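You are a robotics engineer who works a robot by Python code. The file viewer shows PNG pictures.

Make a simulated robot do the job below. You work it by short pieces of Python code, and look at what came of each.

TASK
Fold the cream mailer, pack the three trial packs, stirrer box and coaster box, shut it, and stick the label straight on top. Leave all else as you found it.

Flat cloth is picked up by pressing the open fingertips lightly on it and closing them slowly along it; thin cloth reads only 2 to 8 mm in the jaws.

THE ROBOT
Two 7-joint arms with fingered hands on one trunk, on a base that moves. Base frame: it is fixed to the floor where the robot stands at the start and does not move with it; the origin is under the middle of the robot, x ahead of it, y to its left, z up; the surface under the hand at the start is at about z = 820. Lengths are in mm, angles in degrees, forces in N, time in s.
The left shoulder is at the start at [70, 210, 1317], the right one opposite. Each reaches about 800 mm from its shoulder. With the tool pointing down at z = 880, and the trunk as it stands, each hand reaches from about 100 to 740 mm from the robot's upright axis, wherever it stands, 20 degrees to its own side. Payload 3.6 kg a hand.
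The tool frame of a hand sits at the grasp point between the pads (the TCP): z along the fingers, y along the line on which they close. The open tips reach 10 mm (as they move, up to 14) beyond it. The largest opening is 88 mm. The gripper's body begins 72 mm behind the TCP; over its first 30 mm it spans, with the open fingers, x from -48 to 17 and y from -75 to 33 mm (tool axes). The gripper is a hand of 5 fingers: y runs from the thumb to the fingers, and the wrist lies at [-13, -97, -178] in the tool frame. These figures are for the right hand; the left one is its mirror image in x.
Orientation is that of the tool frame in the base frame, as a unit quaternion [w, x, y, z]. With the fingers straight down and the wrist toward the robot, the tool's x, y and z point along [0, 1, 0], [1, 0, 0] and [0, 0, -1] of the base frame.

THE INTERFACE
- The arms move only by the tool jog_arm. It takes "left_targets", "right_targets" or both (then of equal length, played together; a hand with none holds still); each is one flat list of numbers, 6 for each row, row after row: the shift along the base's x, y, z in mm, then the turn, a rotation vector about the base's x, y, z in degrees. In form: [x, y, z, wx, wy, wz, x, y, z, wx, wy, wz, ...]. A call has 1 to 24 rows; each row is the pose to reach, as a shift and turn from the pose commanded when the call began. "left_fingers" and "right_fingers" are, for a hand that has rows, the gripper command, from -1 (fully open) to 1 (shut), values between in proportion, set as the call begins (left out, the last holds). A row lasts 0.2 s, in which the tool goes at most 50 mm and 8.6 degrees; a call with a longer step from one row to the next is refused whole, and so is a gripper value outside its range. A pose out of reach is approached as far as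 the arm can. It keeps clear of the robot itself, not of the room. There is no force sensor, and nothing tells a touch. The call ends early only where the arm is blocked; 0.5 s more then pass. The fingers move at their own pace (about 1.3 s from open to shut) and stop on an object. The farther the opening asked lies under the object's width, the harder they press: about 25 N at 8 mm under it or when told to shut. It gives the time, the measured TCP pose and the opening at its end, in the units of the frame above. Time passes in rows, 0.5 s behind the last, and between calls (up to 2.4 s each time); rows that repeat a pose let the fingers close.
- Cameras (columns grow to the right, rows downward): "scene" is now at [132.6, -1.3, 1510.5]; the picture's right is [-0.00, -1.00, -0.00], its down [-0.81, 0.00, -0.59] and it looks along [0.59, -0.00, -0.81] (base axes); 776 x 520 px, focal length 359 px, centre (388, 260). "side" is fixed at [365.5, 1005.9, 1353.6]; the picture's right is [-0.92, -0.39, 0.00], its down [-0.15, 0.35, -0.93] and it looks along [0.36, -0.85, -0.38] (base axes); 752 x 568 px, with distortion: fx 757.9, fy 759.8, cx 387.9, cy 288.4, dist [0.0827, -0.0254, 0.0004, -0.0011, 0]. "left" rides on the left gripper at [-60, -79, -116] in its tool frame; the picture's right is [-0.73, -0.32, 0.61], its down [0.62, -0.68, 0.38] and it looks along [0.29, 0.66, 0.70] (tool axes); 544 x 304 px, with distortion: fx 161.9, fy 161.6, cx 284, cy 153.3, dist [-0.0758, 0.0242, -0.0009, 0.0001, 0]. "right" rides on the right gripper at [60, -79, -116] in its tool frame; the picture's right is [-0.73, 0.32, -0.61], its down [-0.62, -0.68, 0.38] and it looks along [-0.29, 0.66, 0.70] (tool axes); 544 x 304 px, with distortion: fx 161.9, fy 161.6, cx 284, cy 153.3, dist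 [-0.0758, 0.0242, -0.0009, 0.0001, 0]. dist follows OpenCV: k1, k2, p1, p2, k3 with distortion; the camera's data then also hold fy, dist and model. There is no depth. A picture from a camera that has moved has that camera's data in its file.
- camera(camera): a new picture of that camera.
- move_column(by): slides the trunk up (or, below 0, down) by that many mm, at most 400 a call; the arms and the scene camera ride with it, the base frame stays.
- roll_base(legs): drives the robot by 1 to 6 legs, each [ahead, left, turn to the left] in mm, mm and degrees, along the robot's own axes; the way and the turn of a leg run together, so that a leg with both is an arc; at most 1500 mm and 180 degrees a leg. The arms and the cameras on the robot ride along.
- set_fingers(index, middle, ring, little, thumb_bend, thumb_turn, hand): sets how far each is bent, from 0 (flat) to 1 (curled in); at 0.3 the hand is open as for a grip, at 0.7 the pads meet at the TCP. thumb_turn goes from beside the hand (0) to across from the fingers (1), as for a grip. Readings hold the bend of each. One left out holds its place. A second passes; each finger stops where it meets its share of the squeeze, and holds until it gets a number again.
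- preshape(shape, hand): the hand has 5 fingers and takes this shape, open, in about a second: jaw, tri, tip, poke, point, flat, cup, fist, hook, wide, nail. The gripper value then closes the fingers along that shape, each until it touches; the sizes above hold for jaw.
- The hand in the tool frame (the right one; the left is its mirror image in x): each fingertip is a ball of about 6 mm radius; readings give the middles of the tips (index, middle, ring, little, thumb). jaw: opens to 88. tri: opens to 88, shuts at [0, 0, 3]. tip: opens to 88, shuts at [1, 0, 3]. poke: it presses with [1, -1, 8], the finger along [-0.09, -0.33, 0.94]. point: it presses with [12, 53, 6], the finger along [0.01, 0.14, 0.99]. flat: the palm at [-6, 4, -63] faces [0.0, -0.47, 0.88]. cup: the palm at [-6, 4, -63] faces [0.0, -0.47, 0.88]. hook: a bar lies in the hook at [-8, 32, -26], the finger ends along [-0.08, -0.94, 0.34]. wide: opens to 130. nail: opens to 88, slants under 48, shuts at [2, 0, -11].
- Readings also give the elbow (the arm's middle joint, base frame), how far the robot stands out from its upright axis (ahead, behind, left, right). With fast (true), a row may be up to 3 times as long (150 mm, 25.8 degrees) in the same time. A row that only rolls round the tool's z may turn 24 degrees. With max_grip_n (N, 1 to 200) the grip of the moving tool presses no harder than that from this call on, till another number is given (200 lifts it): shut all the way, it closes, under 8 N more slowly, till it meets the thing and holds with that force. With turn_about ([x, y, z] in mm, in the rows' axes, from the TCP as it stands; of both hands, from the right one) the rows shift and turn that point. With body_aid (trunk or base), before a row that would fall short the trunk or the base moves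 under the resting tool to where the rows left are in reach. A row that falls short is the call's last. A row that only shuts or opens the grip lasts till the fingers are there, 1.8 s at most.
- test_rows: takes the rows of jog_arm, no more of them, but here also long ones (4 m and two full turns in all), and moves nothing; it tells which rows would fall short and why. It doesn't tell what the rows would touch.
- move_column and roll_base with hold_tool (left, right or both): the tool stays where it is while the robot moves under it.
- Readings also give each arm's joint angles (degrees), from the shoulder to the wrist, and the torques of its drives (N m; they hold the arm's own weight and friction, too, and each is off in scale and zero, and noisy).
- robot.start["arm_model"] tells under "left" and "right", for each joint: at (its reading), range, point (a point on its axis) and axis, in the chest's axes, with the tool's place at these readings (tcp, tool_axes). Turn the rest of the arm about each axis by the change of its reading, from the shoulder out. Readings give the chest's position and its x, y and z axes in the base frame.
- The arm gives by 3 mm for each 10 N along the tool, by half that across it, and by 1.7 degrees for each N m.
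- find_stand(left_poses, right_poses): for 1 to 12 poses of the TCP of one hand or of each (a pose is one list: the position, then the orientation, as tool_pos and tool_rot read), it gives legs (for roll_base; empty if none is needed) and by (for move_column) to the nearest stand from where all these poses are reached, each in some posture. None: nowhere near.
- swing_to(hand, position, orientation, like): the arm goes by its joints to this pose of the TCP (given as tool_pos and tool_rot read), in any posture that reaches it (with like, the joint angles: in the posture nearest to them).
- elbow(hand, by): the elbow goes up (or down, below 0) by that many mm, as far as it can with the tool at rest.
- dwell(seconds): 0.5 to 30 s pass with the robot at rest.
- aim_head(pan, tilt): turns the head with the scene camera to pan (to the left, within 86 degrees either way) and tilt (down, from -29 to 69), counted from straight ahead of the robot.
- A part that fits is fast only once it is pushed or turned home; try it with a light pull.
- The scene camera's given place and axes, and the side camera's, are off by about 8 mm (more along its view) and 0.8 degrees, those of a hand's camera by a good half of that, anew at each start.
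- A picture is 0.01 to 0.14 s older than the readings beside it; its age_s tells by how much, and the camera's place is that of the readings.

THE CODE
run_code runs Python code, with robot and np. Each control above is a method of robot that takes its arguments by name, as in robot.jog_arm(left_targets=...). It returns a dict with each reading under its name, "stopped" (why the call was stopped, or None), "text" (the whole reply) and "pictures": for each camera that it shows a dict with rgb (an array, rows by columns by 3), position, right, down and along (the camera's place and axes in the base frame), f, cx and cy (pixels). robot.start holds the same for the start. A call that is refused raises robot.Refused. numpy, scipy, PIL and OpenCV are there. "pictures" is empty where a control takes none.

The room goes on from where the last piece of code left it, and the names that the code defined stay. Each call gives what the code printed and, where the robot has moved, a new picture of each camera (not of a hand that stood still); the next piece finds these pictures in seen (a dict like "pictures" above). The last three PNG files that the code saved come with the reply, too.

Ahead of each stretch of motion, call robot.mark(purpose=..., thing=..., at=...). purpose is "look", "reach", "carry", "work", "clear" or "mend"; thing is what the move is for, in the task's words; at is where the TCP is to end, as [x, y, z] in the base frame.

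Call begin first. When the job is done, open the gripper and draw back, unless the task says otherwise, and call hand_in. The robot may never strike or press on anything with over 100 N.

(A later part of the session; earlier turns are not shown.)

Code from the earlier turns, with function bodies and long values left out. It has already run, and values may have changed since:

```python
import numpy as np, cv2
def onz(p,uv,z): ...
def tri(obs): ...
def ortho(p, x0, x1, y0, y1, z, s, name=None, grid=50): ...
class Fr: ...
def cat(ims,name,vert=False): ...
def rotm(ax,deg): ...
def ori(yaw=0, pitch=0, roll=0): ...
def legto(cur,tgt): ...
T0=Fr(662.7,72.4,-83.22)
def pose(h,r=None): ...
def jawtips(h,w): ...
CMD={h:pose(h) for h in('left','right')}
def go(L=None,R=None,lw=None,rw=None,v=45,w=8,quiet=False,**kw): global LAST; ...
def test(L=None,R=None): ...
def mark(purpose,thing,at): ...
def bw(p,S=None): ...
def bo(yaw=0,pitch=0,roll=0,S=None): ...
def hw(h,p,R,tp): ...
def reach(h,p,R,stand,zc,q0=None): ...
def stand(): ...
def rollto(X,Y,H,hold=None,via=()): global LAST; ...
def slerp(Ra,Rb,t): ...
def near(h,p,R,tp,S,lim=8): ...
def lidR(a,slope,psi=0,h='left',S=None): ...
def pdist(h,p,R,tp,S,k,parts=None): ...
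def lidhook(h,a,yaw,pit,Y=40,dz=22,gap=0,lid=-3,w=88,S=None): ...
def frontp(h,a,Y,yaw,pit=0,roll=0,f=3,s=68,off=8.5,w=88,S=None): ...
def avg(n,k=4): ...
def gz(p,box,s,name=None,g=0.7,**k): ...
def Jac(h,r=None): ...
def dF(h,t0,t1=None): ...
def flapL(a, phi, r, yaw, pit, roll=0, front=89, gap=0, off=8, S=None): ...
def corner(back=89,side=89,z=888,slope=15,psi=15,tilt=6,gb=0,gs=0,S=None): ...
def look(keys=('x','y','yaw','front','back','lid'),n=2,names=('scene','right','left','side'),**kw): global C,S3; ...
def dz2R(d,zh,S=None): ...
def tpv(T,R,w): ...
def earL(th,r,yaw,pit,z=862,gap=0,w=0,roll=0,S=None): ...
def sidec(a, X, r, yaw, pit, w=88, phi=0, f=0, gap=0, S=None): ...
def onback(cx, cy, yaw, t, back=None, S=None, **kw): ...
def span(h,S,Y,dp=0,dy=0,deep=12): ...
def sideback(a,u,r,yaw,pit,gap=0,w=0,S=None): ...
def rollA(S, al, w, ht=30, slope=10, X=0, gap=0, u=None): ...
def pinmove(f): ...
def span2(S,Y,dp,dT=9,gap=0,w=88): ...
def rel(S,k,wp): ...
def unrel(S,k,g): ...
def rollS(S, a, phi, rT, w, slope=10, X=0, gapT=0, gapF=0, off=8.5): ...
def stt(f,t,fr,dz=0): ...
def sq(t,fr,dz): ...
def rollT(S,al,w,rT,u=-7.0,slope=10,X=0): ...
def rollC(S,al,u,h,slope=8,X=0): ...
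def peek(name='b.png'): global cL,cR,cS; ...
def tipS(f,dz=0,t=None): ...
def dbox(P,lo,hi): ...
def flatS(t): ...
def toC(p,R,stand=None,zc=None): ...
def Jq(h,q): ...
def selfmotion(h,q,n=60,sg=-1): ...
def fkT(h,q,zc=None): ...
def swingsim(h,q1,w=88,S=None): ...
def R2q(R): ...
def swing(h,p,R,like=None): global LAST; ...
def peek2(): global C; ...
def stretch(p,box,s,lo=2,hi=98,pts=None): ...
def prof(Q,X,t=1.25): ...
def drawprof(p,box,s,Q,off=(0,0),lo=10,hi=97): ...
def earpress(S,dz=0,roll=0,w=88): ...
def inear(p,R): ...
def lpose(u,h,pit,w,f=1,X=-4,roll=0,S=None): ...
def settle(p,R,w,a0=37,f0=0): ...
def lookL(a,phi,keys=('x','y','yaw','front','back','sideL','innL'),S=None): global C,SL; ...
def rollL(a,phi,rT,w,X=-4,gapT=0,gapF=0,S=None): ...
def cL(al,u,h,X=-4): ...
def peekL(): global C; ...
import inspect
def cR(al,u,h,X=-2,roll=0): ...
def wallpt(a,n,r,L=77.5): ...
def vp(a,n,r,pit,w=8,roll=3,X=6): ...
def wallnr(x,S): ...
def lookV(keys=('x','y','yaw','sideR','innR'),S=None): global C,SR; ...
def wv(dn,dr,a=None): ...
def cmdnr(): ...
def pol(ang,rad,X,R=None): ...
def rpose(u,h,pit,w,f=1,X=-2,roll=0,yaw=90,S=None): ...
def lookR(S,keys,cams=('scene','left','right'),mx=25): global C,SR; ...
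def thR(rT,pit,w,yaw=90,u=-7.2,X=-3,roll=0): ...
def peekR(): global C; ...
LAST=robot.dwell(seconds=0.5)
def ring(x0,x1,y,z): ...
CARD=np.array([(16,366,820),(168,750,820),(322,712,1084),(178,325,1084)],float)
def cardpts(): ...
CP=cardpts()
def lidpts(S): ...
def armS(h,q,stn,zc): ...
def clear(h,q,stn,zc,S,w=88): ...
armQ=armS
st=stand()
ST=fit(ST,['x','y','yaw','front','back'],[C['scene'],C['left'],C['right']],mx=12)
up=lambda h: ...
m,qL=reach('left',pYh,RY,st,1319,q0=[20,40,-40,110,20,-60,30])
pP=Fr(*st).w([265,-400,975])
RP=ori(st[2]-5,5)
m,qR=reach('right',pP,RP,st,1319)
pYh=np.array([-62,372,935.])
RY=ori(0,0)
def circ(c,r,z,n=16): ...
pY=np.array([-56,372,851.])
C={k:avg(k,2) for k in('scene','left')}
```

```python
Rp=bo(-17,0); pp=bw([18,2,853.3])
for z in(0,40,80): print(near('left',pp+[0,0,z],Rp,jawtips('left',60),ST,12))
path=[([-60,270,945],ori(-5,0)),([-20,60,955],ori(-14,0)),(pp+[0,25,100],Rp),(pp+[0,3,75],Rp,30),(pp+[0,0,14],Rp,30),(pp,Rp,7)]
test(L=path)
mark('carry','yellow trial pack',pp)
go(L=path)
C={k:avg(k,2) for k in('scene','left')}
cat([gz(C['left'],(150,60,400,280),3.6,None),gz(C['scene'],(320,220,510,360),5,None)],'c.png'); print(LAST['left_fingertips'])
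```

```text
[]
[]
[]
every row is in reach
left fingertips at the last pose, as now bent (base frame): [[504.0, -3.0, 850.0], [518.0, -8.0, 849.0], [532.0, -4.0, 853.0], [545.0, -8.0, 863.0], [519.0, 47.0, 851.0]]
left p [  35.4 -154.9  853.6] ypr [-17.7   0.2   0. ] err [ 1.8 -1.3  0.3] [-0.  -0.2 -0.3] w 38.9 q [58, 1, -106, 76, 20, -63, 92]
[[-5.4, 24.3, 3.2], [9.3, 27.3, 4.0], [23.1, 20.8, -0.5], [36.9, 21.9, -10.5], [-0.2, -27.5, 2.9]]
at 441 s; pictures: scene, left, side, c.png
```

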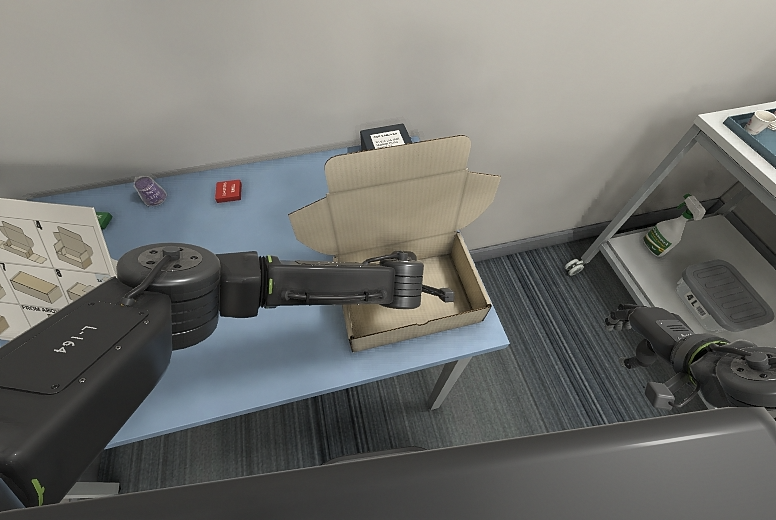

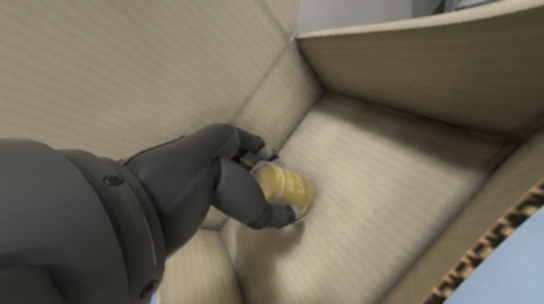

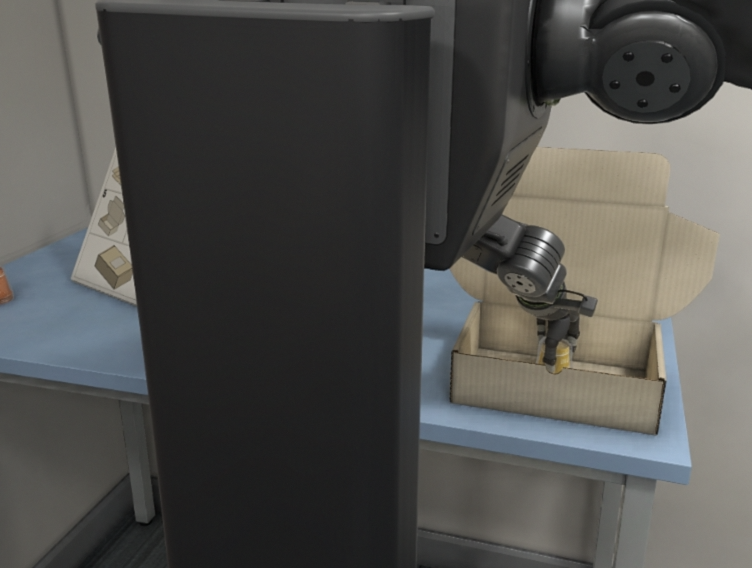

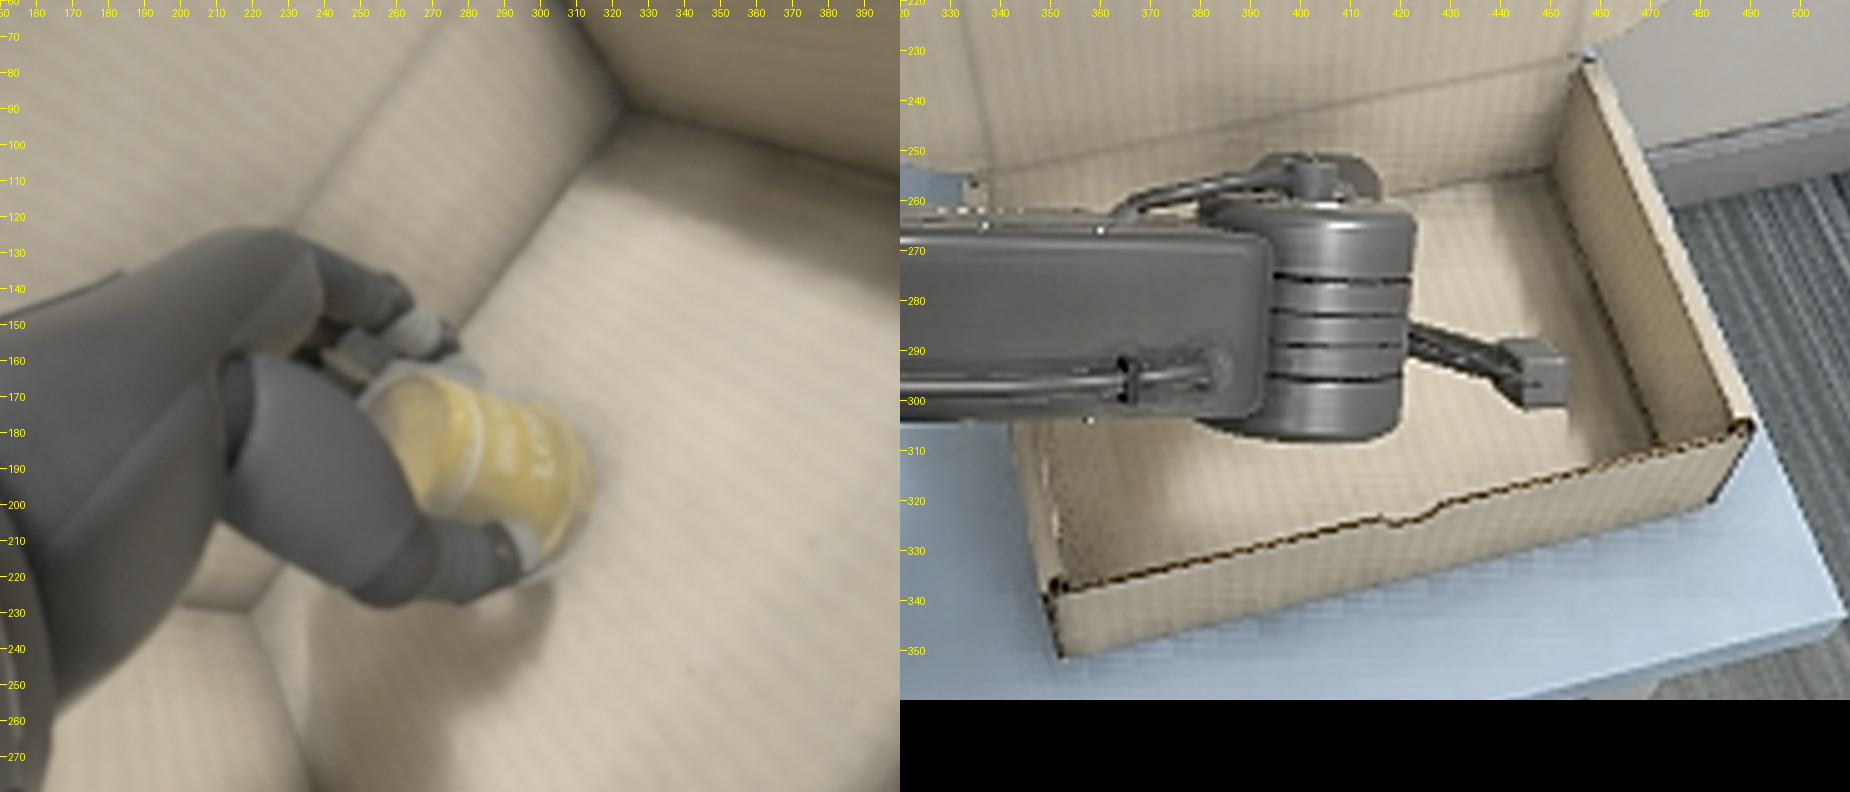

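```python
mark('clear','yellow trial pack',Fr(*st).w([400,200,960]))
go(L=[(pp+[0,0,-0.5],Rp),(pp+[0,0,-0.5],Rp),(pp+[-2,0,40],Rp,22),(pp+[-12,10,85],Rp,45),(Fr(*st).w([410,60,965]),ori(st[2]-5,0)),(Fr(*st).w([400,200,960]),ori(st[2],0))],lw=60,max_grip_n=200)
ITEMS={'orange':(59,815,28,875),'purple':(438,378,28,875),'red':(411,200,41,836),'green':(397,524,60,836)}
def boxpts(S):
    P=list(lidpts(S))
    for x in np.linspace(-87,87,10):
        for y in(-132.5,132.5): P.append(bw([x,y,900],S))
    for y in np.linspace(-132,132,14): P.append(bw([-87,y,900],S))
    return np.array(P)
def clr(X,r,S=None):
    d=lambda P:int((np.linalg.norm(X[:,None]-P[None],axis=2).min(1)-r).min())
    o={'card':d(CP),'box':d(boxpts(S or ST)),'wall':int((514-X[:,0]-r).min()),'lwall':int((905-X[:,1]-r).min())}
    for k,(x,y,rr,z) in ITEMS.items(): o[k]=int((np.hypot(np.maximum(np.hypot(X[:,0]-x,X[:,1]-y)-rr,0),np.maximum(X[:,2]-z,0))-r).min())
    return o
def armAll(h,q,stn,zc,w=70):
    A,J,p,R=armQ(h,q,stn,zc); X,r=hw(h,p,R,jawtips(h,w)); return np.vstack([X,A[:,:3]]),np.r_[r,A[:,3]]
def arcpts(a,b,n=8):
    l=legto(a,b); th=np.radians(l[2]); o=[]
    for t in np.linspace(0,1,n+1)[1:]:
        u=th*t; s,c=((np.sin(u)/th,(1-np.cos(u))/th) if abs(th)>1e-4 else (t,0))
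        d=rotm([0,0,1],a[2])[:2,:2]@np.array([[s,-c],[c,s]])@np.array(l[:2]); o.append((a[0]+d[0],a[1]+d[1],a[2]+l[2]*t))
    return o
def rollchk(stands,qs=None,start=None):
    cur=start or stand(); zc=LAST['chest position'][2]; qs=qs or {}; worst={}
    for t in stands:
        for s_ in arcpts(cur,t):
            for h in('left','right'):
                for k,v in clr(*armAll(h,qs.get(h,LAST[h+'_joint angles']),s_,zc)).items():
                    if v<worst.get((h,k),(70,))[0]: worst[(h,k)]=(v,np.round(s_).astype(int).tolist())
            Fs=Fr(*s_); col=np.array([Fs.w([x,y,0]) for x in(-230,-80) for y in(-125,125)]); v=int(-125-col[:,0].max())
            if v<worst.get('column',(70,))[0]: worst['column']=(v,np.round(s_).astype(int).tolist())
            for leg in((-88,-281),(-88,860)):
                q=Fs.l([*leg,0]); v=int(np.hypot(max(q[0]-225,-270-q[0],0),max(abs(q[1])-222,0))-25)
                if v<worst.get('leg',(70,))[0]: worst['leg']=(v,np.round(s_).astype(int).tolist())
        cur=t
    print(worst)
Cs=(-290,400,33)
rollchk([(-410,400,3),Cs])
print('orange',reach('left',np.array([59,815,851.]),ori(40,0),Cs,1319,q0=LAST['left_joint angles']))
for hd in(10,25,40):
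    m,q=reach('right',np.array([438,378,851.]),ori(hd,5),Cs,1319); print('purple',hd,round(m),q,clr(*armAll('right',q,Cs,1319)))
m,q=reach('left',np.array([59,815,851.]),ori(40,0),Cs,1319,q0=LAST['left_joint angles']); print(clr(*armAll('left',q,Cs,1319)))
```

```text
left p [  3.1 155.7 959.9] ypr [-6.8  0.3  0. ] err [ 3.  -4.6 -0.1] [-0.  -0.3  0. ] w 60.7 q [83, 59, -125, 132, 15, -65, 102]
{('left', 'card'): (46, [-409, 155, -3]), ('left', 'lwall'): (-75, [-290, 400, 33]), ('right', 'box'): (46, [-350, 392, 18])}
orange (np.float64(20.696033209833473), [43, 38, -80, 92, 14, -60, 79])
purple 10 43 [35, 43, -52, 61, 23, -38, 56] {'card': 26, 'box': 114, 'wall': 28, 'lwall': 467, 'orange': 441, 'purple': 1, 'red': 120, 'green': 85}
purple 25 51 [34, 44, -47, 58, 41, -30, 25] {'card': 43, 'box': 110, 'wall': 16, 'lwall': 495, 'orange': 466, 'purple': 5, 'red': 111, 'green': 83}
purple 40 49 [32, 41, -35, 51, 67, -31, -20] {'card': 52, 'box': 112, 'wall': 12, 'lwall': 493, 'orange': 494, 'purple': 5, 'red': 97, 'green': 78}
{'card': 111, 'box': 669, 'wall': 408, 'lwall': -7, 'orange': 4, 'purple': 492, 'red': 597, 'green': 360}
at 445 s; pictures: scene, left, side
```

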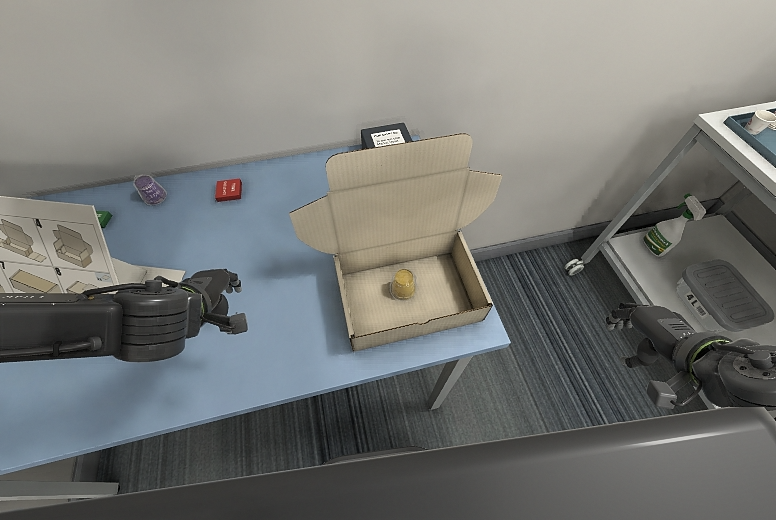

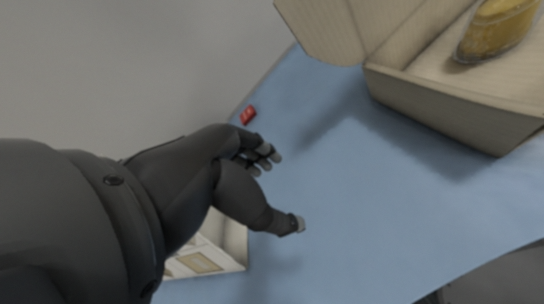

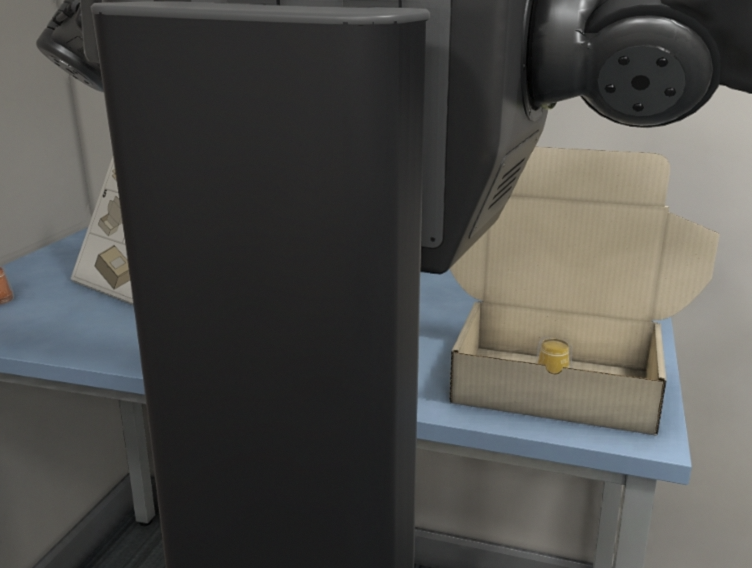

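```python
for Cs in((-270,290,36),(-250,310,34),(-240,290,38)):
    print(Cs); rollchk([(-400,330,2),Cs])
    for hd in(30,45):
        m,q=reach('left',np.array([59,815,851.]),ori(hd,0),Cs,1319,q0=LAST['left_joint angles']); print(' orange',hd,round(m),q,{k:v for k,v in clr(*armAll('left',q,Cs,1319)).items() if v<100})
    for hd in(15,30):
        m,q=reach('right',np.array([438,378,851.]),ori(hd,0),Cs,1319,q0=[40,45,-60,60,20,-40,60]); print(' purple',hd,round(m),q,{k:v for k,v in clr(*armAll('right',q,Cs,1319)).items() if v<100})
```

```text
(-270, 290, 36)
{('left', 'card'): (43, [-404, 169, -2]), ('left', 'lwall'): (29, [-338, 300, 19]), ('right', 'box'): (-4, [-321, 296, 23])}
 orange 30 42 [46, 42, -75, 77, 32, -39, 49] {'lwall': 25, 'orange': 2}
 orange 45 31 [43, 39, -71, 78, 22, -50, 66] {'lwall': 24, 'orange': 3}
 purple 15 38 [45, 36, -63, 56, 29, -43, 56] {'card': 62, 'wall': 21, 'purple': 5, 'green': 84}
 purple 30 45 [43, 37, -57, 54, 41, -36, 29] {'card': 78, 'box': 92, 'wall': 12, 'purple': 3, 'green': 79}
(-250, 310, 34)
{('left', 'card'): (43, [-404, 169, -2]), ('left', 'lwall'): (15, [-269, 308, 30]), ('right', 'box'): (-4, [-307, 308, 22])}
 orange 30 38 [37, 47, -67, 86, 26, -43, 52] {'lwall': 23, 'orange': 3}
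 orange 45 28 [40, 45, -72, 87, 18, -53, 72] {'lwall': 22, 'orange': 1}
 purple 15 36 [44, 39, -65, 64, 27, -45, 60] {'card': 70, 'box': 98, 'wall': 18, 'purple': 3, 'green': 85}
 purple 30 44 [41, 40, -59, 62, 39, -37, 34] {'card': 86, 'box': 87, 'wall': 14, 'purple': 4, 'green': 77}
(-240, 290, 38)
{('left', 'card'): (43, [-404, 169, -2]), ('left', 'lwall'): (31, [-323, 297, 20]), ('right', 'box'): (-3, [-303, 293, 24])}
 orange 30 42 [43, 44, -73, 81, 31, -39, 47] {'lwall': 27, 'orange': 4}
 orange 45 31 [41, 41, -71, 83, 21, -50, 66] {'lwall': 33, 'orange': 3}
 purple 15 34 [42, 43, -66, 69, 26, -47, 67] {'card': 78, 'wall': 23, 'purple': 2, 'green': 80}
 purple 30 43 [39, 44, -59, 68, 35, -38, 43] {'card': 93, 'box': 92, 'wall': 14, 'purple': 0, 'green': 69}
at 445 s; pictures: none, as the robot has not moved
```

```python
Cs=(-255,285,37)
for via in([(-450,275,34)],[(-470,280,30)],[(-440,140,10),(-430,280,37)]):
    print(via); rollchk(via+[Cs])
```

```text
[(-450, 275, 34)]
{('right', 'box'): (30, [-352, 279, 36]), ('left', 'lwall'): (44, [-255, 285, 37])}
[(-470, 280, 30)]
{('right', 'box'): (22, [-362, 279, 34]), ('left', 'lwall'): (43, [-470, 280, 30])}
[(-440, 140, 10), (-430, 280, 37)]
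{('right', 'box'): (37, [-277, 284, 37]), ('left', 'lwall'): (44, [-277, 284, 37])}
at 445 s; pictures: none, as the robot has not moved
```

```python
mark('reach','orange and purple trial packs',[-10,750,935])
rollto(*Cs,via=[(-450,283,35)]); st=stand()
C={k:avg(k,5) for k in('scene','left','right')}
c=C['scene']
cat([ortho(c,0,120,755,875,875,4,grid=20),ortho(c,380,500,320,440,875,4,grid=20),ortho(c,320,480,440,600,836,3,grid=20)],'a.png')
gz(c,(0,0,776,520),1.6,'b.png',g=1,pts=list(CARD)+[(512,910,820),(-125,905,820),(200,905,820)])
```

```text
stand [-251.4  287.    37.8] None
at 449 s; pictures: scene, right, left, side, a.png, b.png
```

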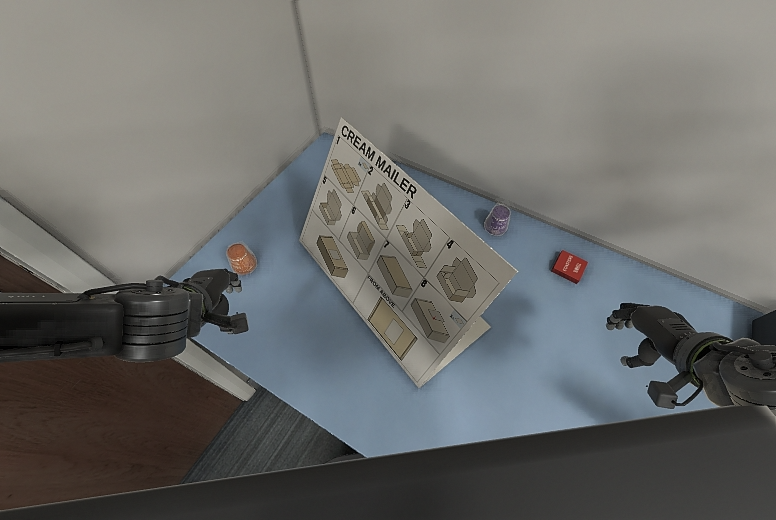

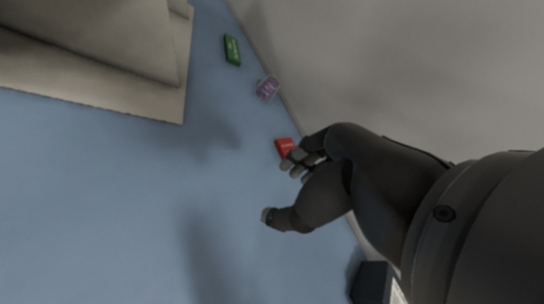

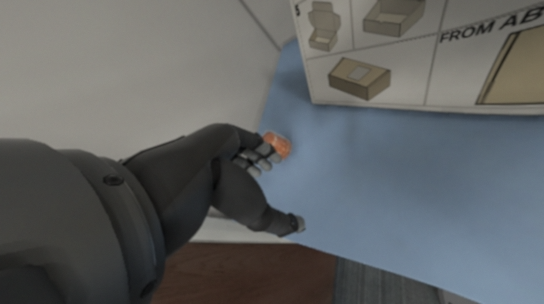

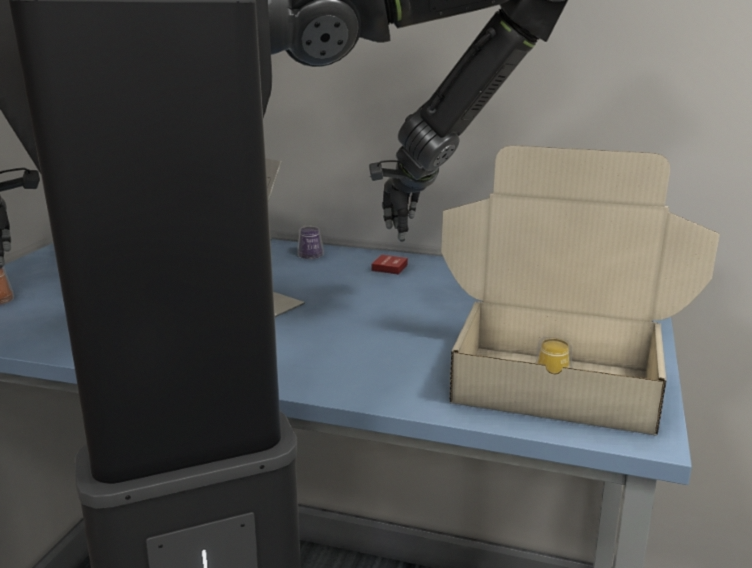

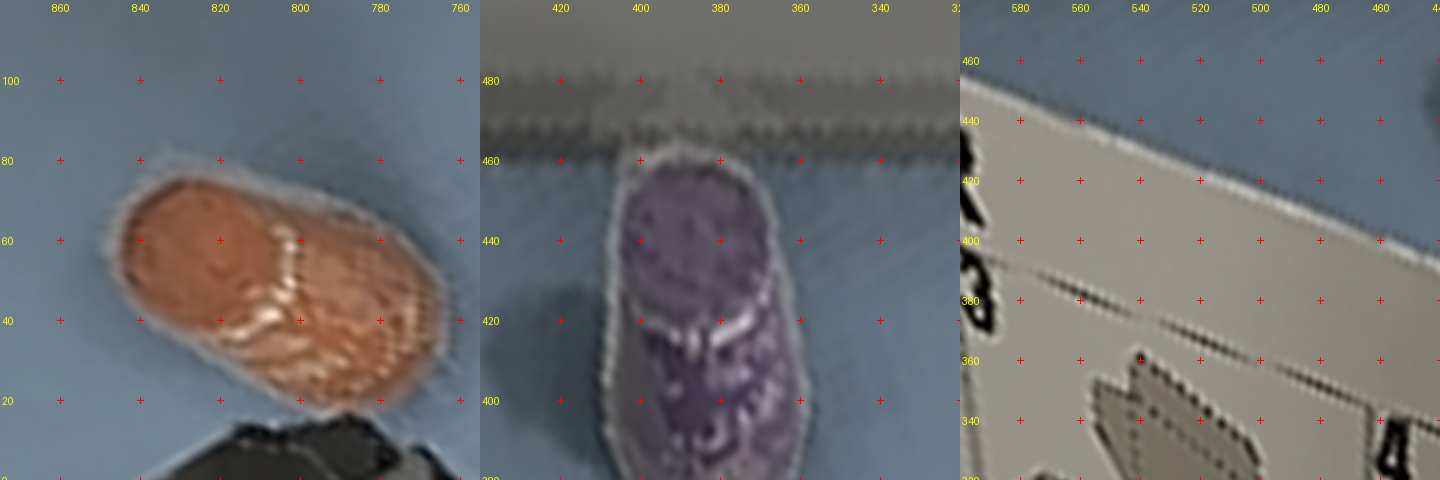

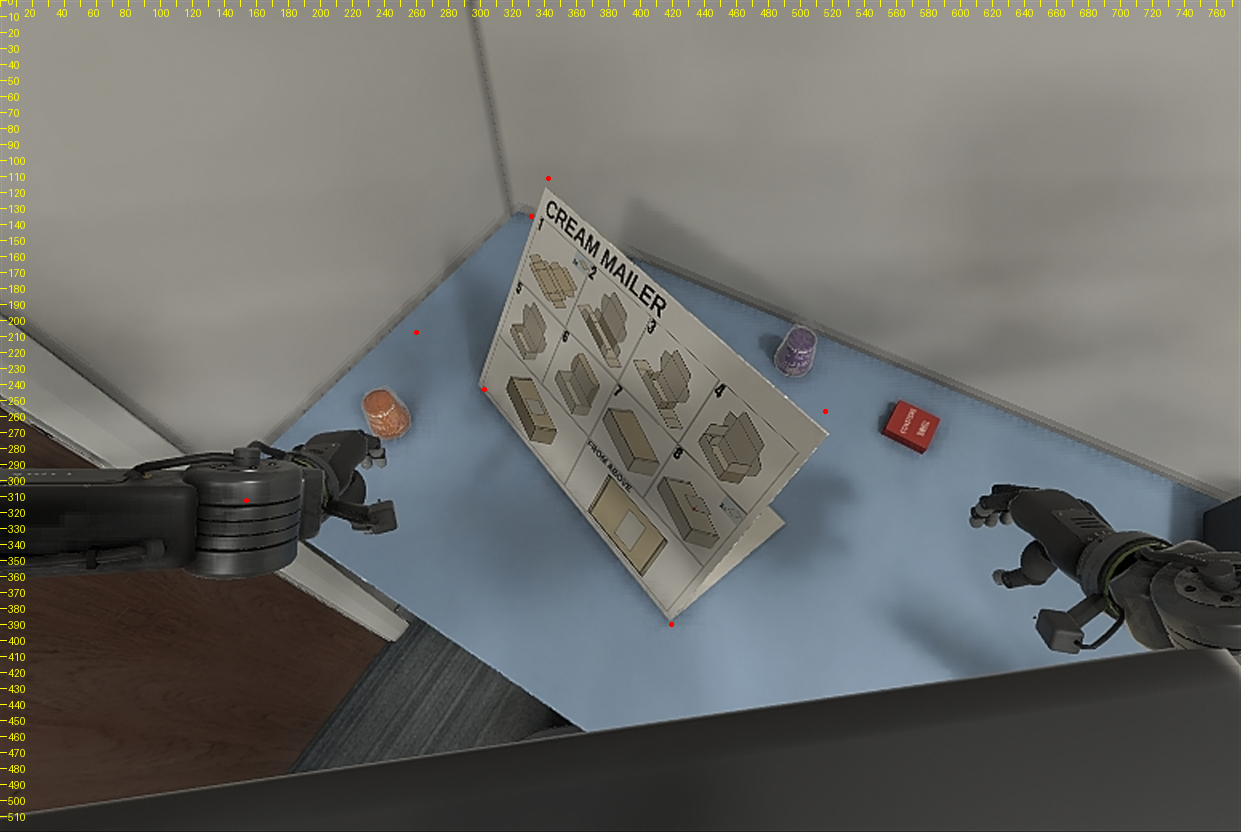

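```python
C['side']=avg('side',4); c=C['scene']; s=C['side']
cat([gz(s,(255,145,300,200),8,None),gz(c,(500,255,535,290),12,None),gz(C['right'],(200,20,310,170),4,None)],'a.png')
print(tri([(c,(518,271)),(s,(281,160))]))
print('wall line',onz(c,[(166,277),(321,133)],820).round(), onz(c,[(420,386),(300,241)],822).round())
print('red',onz(c,[(564,250.5),(587.5,259.5),(577,277.5),(552,267)],836).round())
r=C['right']; print('purple',tri([(c,(500,210.5)),(s,(310,229.5))]))
```

```text
(array([ 158.67,  314.48, 1084.22]), [array([ 0.8, -0.1]), array([-0.6,  0.3])])
wall line [[-54. 950. 820.]
 [504. 943. 820.]] [[ 22. 369. 822.]
 [169. 759. 822.]]
red [[442. 227. 836.]
 [445. 176. 836.]
 [387. 184. 836.]
 [386. 237. 836.]]
purple (array([447.78, 387.67, 871.17]), [array([ 1.2, -0.3]), array([-1.2,  0.5])])
at 449 s; pictures: a.png
```

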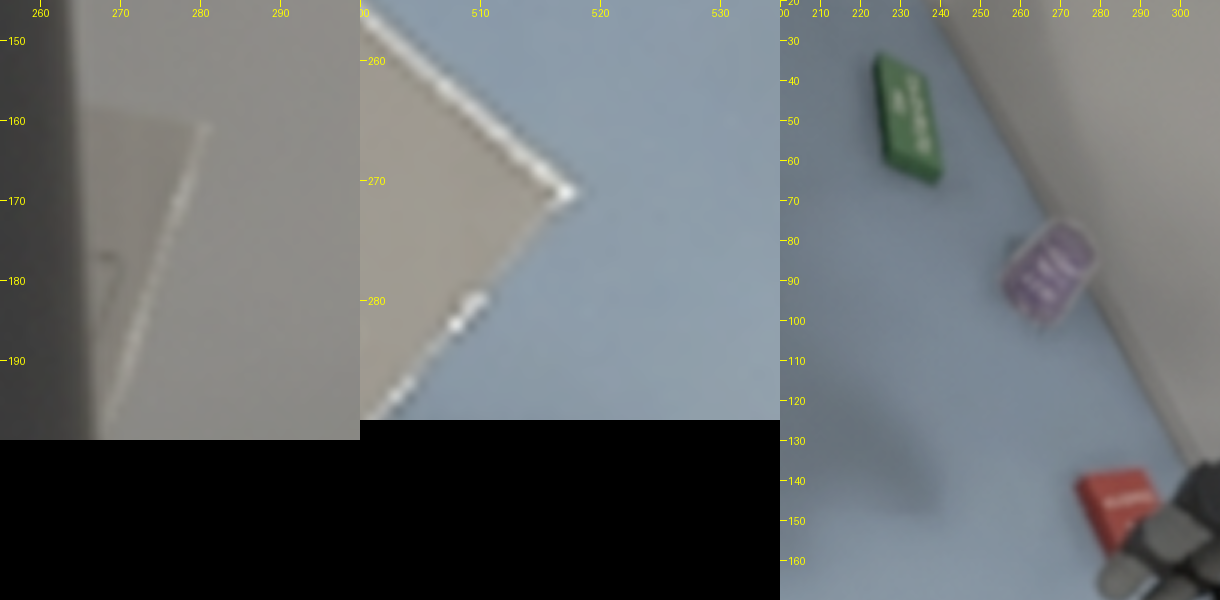

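```python
CARD=np.array([(20,367,820),(169,759,820),(308,705,1084),(159,314,1084)],float); CP=cardpts()
ITEMS.update(orange=(58,824,28,875),purple=(441,386,28,875),red=(414,204,41,836))
exec(inspect.getsource(clr).replace('514-','519-').replace('905-','943-'))
for hd,pit in((8,5),(15,6),(25,6),(60,0),(75,0)):
    m,q=reach('right',np.array([441,386,851.]),ori(hd,pit),st,1319,q0=[50,45,-70,60,20,-40,60]); print(' purple',hd,round(m),q,{k:v for k,v in clr(*armAll('right',q,st,1319,w=66)).items() if v<100})
RPu=ori(15,5); ROr=ori(35,0)
Rpath=[([320,230,965],ori(24,5)),([420,365,925],RPu)]; Lpath=[([5,770,950],ori(36,0)),([50,818,925],ROr)]
test(L=Lpath,R=Rpath)
```

```text
purple 8 31 [40, 38, -61, 65, 14, -50, 75] {'card': 65, 'box': 91, 'wall': 28, 'purple': 3, 'green': 75}
 purple 15 36 [37, 39, -55, 66, 14, -45, 66] {'card': 74, 'box': 80, 'wall': 19, 'purple': -1, 'green': 82}
 purple 25 44 [36, 41, -55, 66, 21, -37, 53] {'card': 86, 'box': 74, 'wall': 21, 'purple': 4, 'green': 75}
 purple 60 46 [43, 39, -54, 49, 80, -35, -31] {'wall': 15, 'purple': 1, 'green': 55}
 purple 75 33 [45, 33, -43, 35, 89, -47, -62] {'card': 94, 'wall': 18, 'purple': 2, 'red': 95, 'green': 52}
every row is in reach
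left fingertips at the last pose, as now bent (base frame): [[1502.0, 89.0, 922.0], [1513.0, 99.0, 921.0], [1524.0, 108.0, 925.0], [1531.0, 116.0, 935.0], [1457.0, 147.0, 922.0]]
right fingertips at the last pose, as now bent (base frame): [[1089.0, -325.0, 922.0], [1076.0, -330.0, 923.0], [1063.0, -335.0, 926.0], [1052.0, -341.0, 937.0], [1065.0, -278.0, 919.0]]
at 449 s; pictures: scene, side
```

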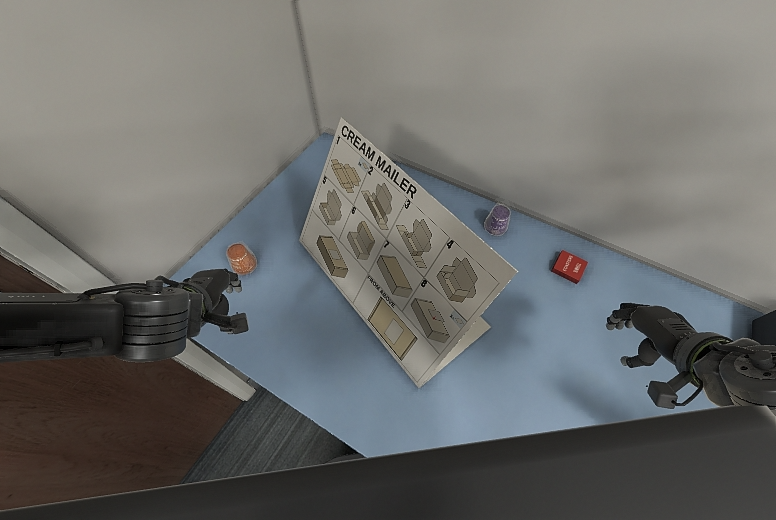

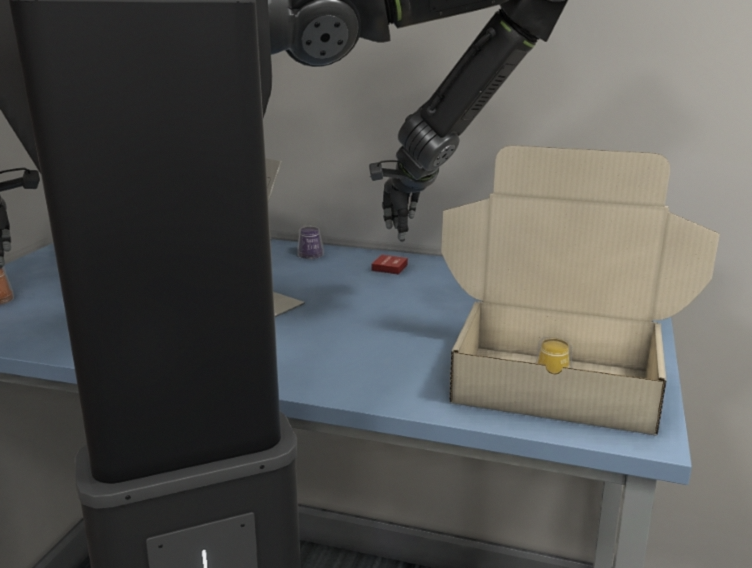

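```python
mark('reach','orange and purple trial packs',[441,386,851])
go(L=Lpath,R=Rpath,lw=70,rw=66)
def armclr(h,w=None):
    A=armS(h); A[-22:,3]=58; return {k:v for k,v in clr(A[:,:3],A[:,3]).items() if v<90}
print(armclr('left'),armclr('right'),T0.l(LAST['right_elbow']).round())
C={k:avg(k,3) for k in('scene','left','right')}
pk=lambda c:circ(c,21.5,875)+circ(c,27.5,821)
cat([gz(C['left'],(240,120,380,260),5.5,None,pts=pk((58,824))),gz(C['right'],(170,100,310,240),5.5,None,pts=pk((441,386)))],'c.png')
```

```text
left p [ 52.1 820.  924.6] ypr [34.8 -0.1  0.1] err [ 2.1  2.  -0.4] [ 0.1  0.1 -0.2] w 71.0 q [84, 45, -124, 92, 34, -36, 84]
right p [421.5 364.3 923. ] ypr [14.9  4.9  0.1] err [ 1.5 -0.7 -2. ] [ 0.1  0.1 -0.1] w 68.4 q [44, 53, -66, 87, 23, -55, 73]
{'lwall': 63, 'orange': 39} {'card': 82, 'box': 88, 'wall': 43, 'purple': 41} [ 189.   74. 1183.]
at 452 s; pictures: scene, right, left, side, c.png
```

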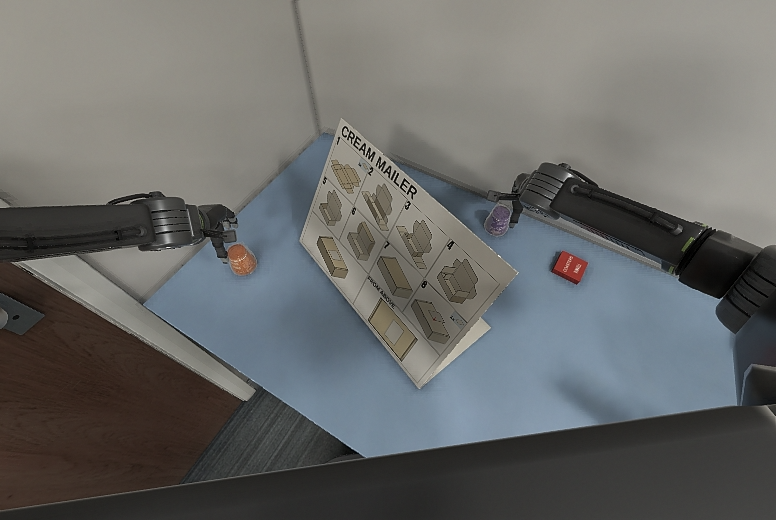

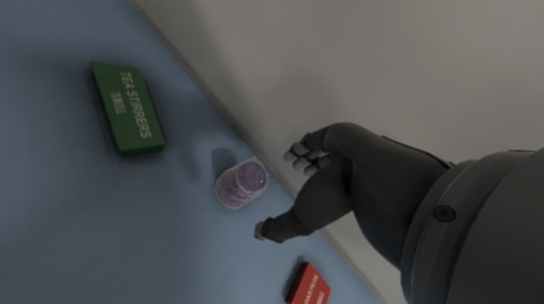

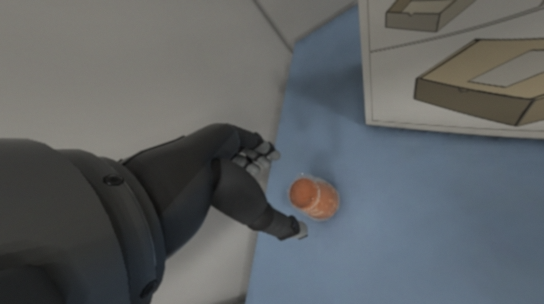

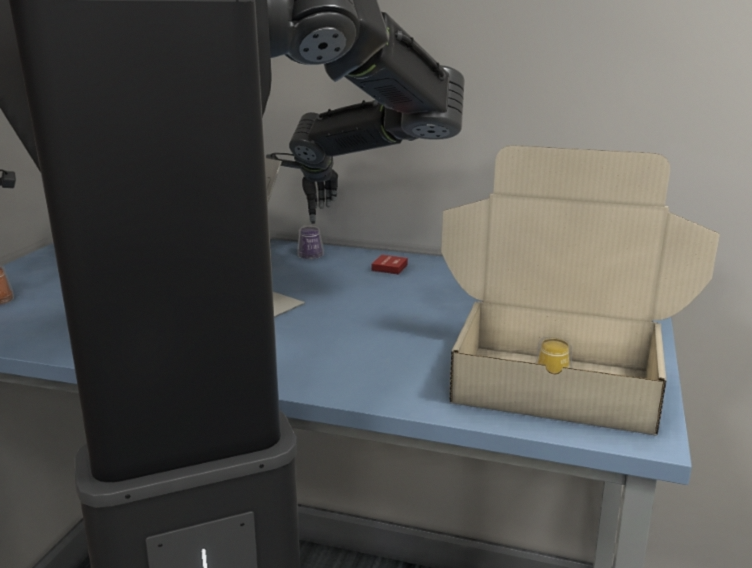

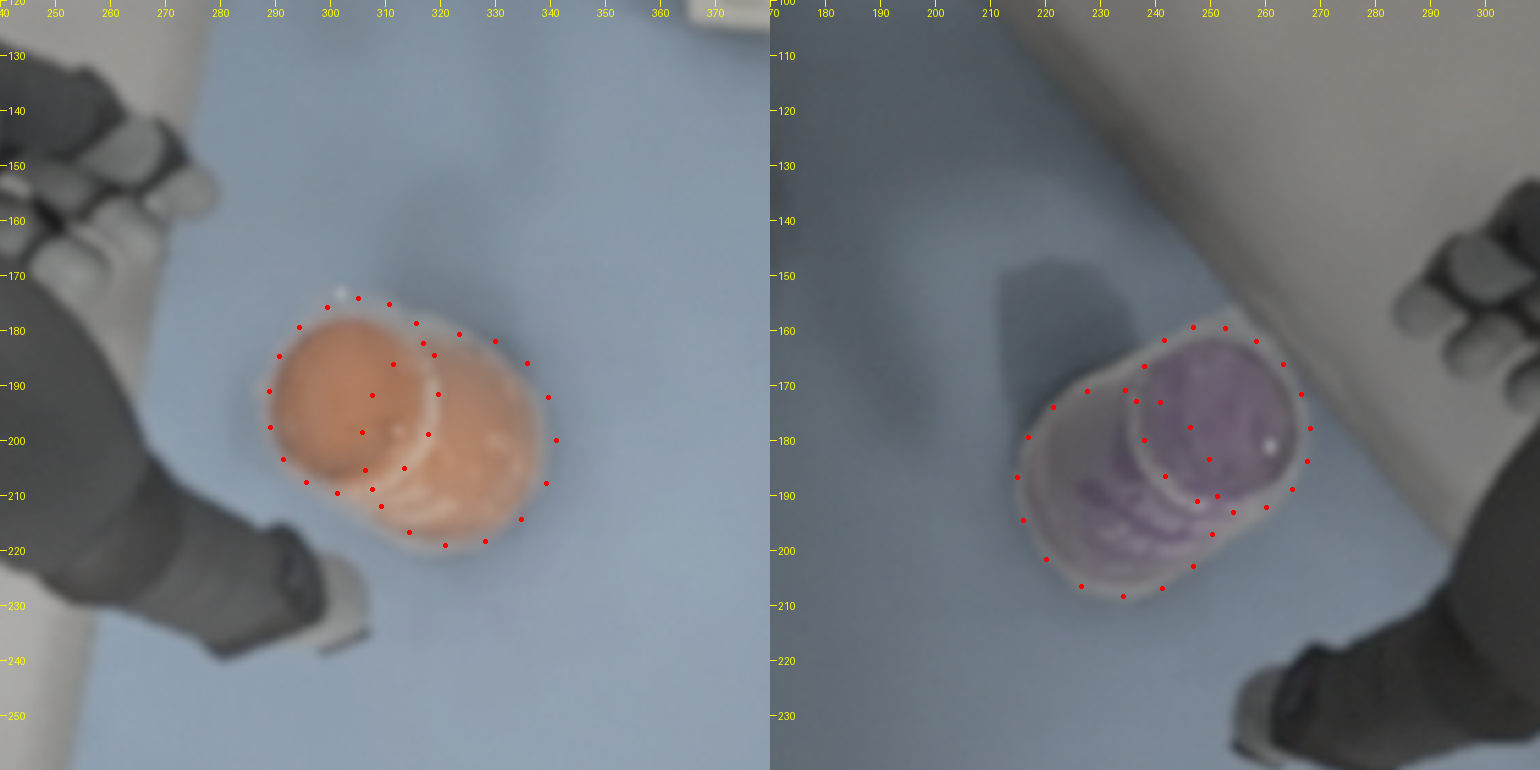

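```python
greenview=avg('right',6)
cat([gz(greenview,(80,50,180,165),8,None),ortho(greenview,330,470,440,610,836,5.4,grid=20)],'a.png')
pO=np.array([58.5,824,851.])-ROr@[2,0,0]-[1,1,0]; pU=np.array([440.5,386,851.])+RPu@[2,0,0]+[-1,0,1]
go(L=[(pO+[0,0,38],ROr,36),(pO+[0,0,12],ROr,26),(pO,ROr,12)],R=[(pU+[-1,0,38],RPu,45),(pU+[0,0,12],RPu,26),(pU,RPu,12)])
print(armclr('left'),armclr('right'))
go(L=[CMD['left']],R=[CMD['right']],lw=0,rw=0,max_grip_n=10)
print(LAST['left_fingertips'],LAST['right_fingertips'])
mark('carry','orange and purple trial packs',bw([20,-58,853]))
go(L=[(pO+[0,0,14],ROr,14),(pO+[-6,-6,50],ROr,38)],R=[(pU+[-1,0,14],RPu,14),(pU+[-10,-6,50],RPu,38)])
C={k:avg(k,2) for k in('left','right')}
cat([gz(C['left'],(200,110,350,250),5,None),gz(C['right'],(200,110,350,250),5,None)],'c.png')
```

```text
left p [ 60.1 823.3 851.8] ypr [34.8 -0.1  0.1] err [1.5 1.9 0.8] [ 0.1  0.1 -0.2] w 71.0 q [73, 38, -122, 78, 28, -30, 88]
right p [439.6 386.5 850.9] ypr [14.9  4.9  0.1] err [ 0.6 -1.4 -1.1] [ 0.1  0.1 -0.1] w 68.4 q [43, 41, -67, 66, 19, -44, 72]
{'lwall': 60, 'orange': 2} {'card': 67, 'wall': 25, 'purple': 5, 'green': 80}
left p [ 60.2 823.3 852. ] ypr [34.8 -0.1  0.1] err [1.6 2.  1. ] [ 0.1  0.1 -0.2] w 38.8 q [73, 38, -122, 78, 28, -30, 88]
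right p [439.6 386.4 850.9] ypr [14.9  4.9  0.1] err [ 0.6 -1.5 -1.1] [ 0.1  0.1 -0.1] w 40.0 q [43, 41, -67, 66, 19, -44, 72]
[[-5.7, 23.2, 4.2], [8.9, 25.5, 4.0], [24.1, 19.2, -0.7], [36.8, 31.1, -10.1], [0.1, -29.1, 2.6]] [[5.6, 24.8, 3.0], [-9.4, 25.1, 3.0], [-22.9, 19.3, 0.1], [-35.2, 20.6, -9.9], [-0.5, -29.1, 1.7]]
left p [ 51.9 816.  902.4] ypr [34.8 -0.1  0.1] err [-0.8  0.6  1.4] [ 0.1  0.1 -0.2] w 38.4 q [82, 44, -124, 89, 32, -35, 86]
right p [431.5 380.4 902.3] ypr [14.9  4.9  0.1] err [ 2.5 -1.5  0.3] [ 0.1  0.1 -0.1] w 39.2 q [45, 48, -67, 79, 22, -52, 72]
at 458 s; pictures: scene, right, left, side, a.png, c.png
```

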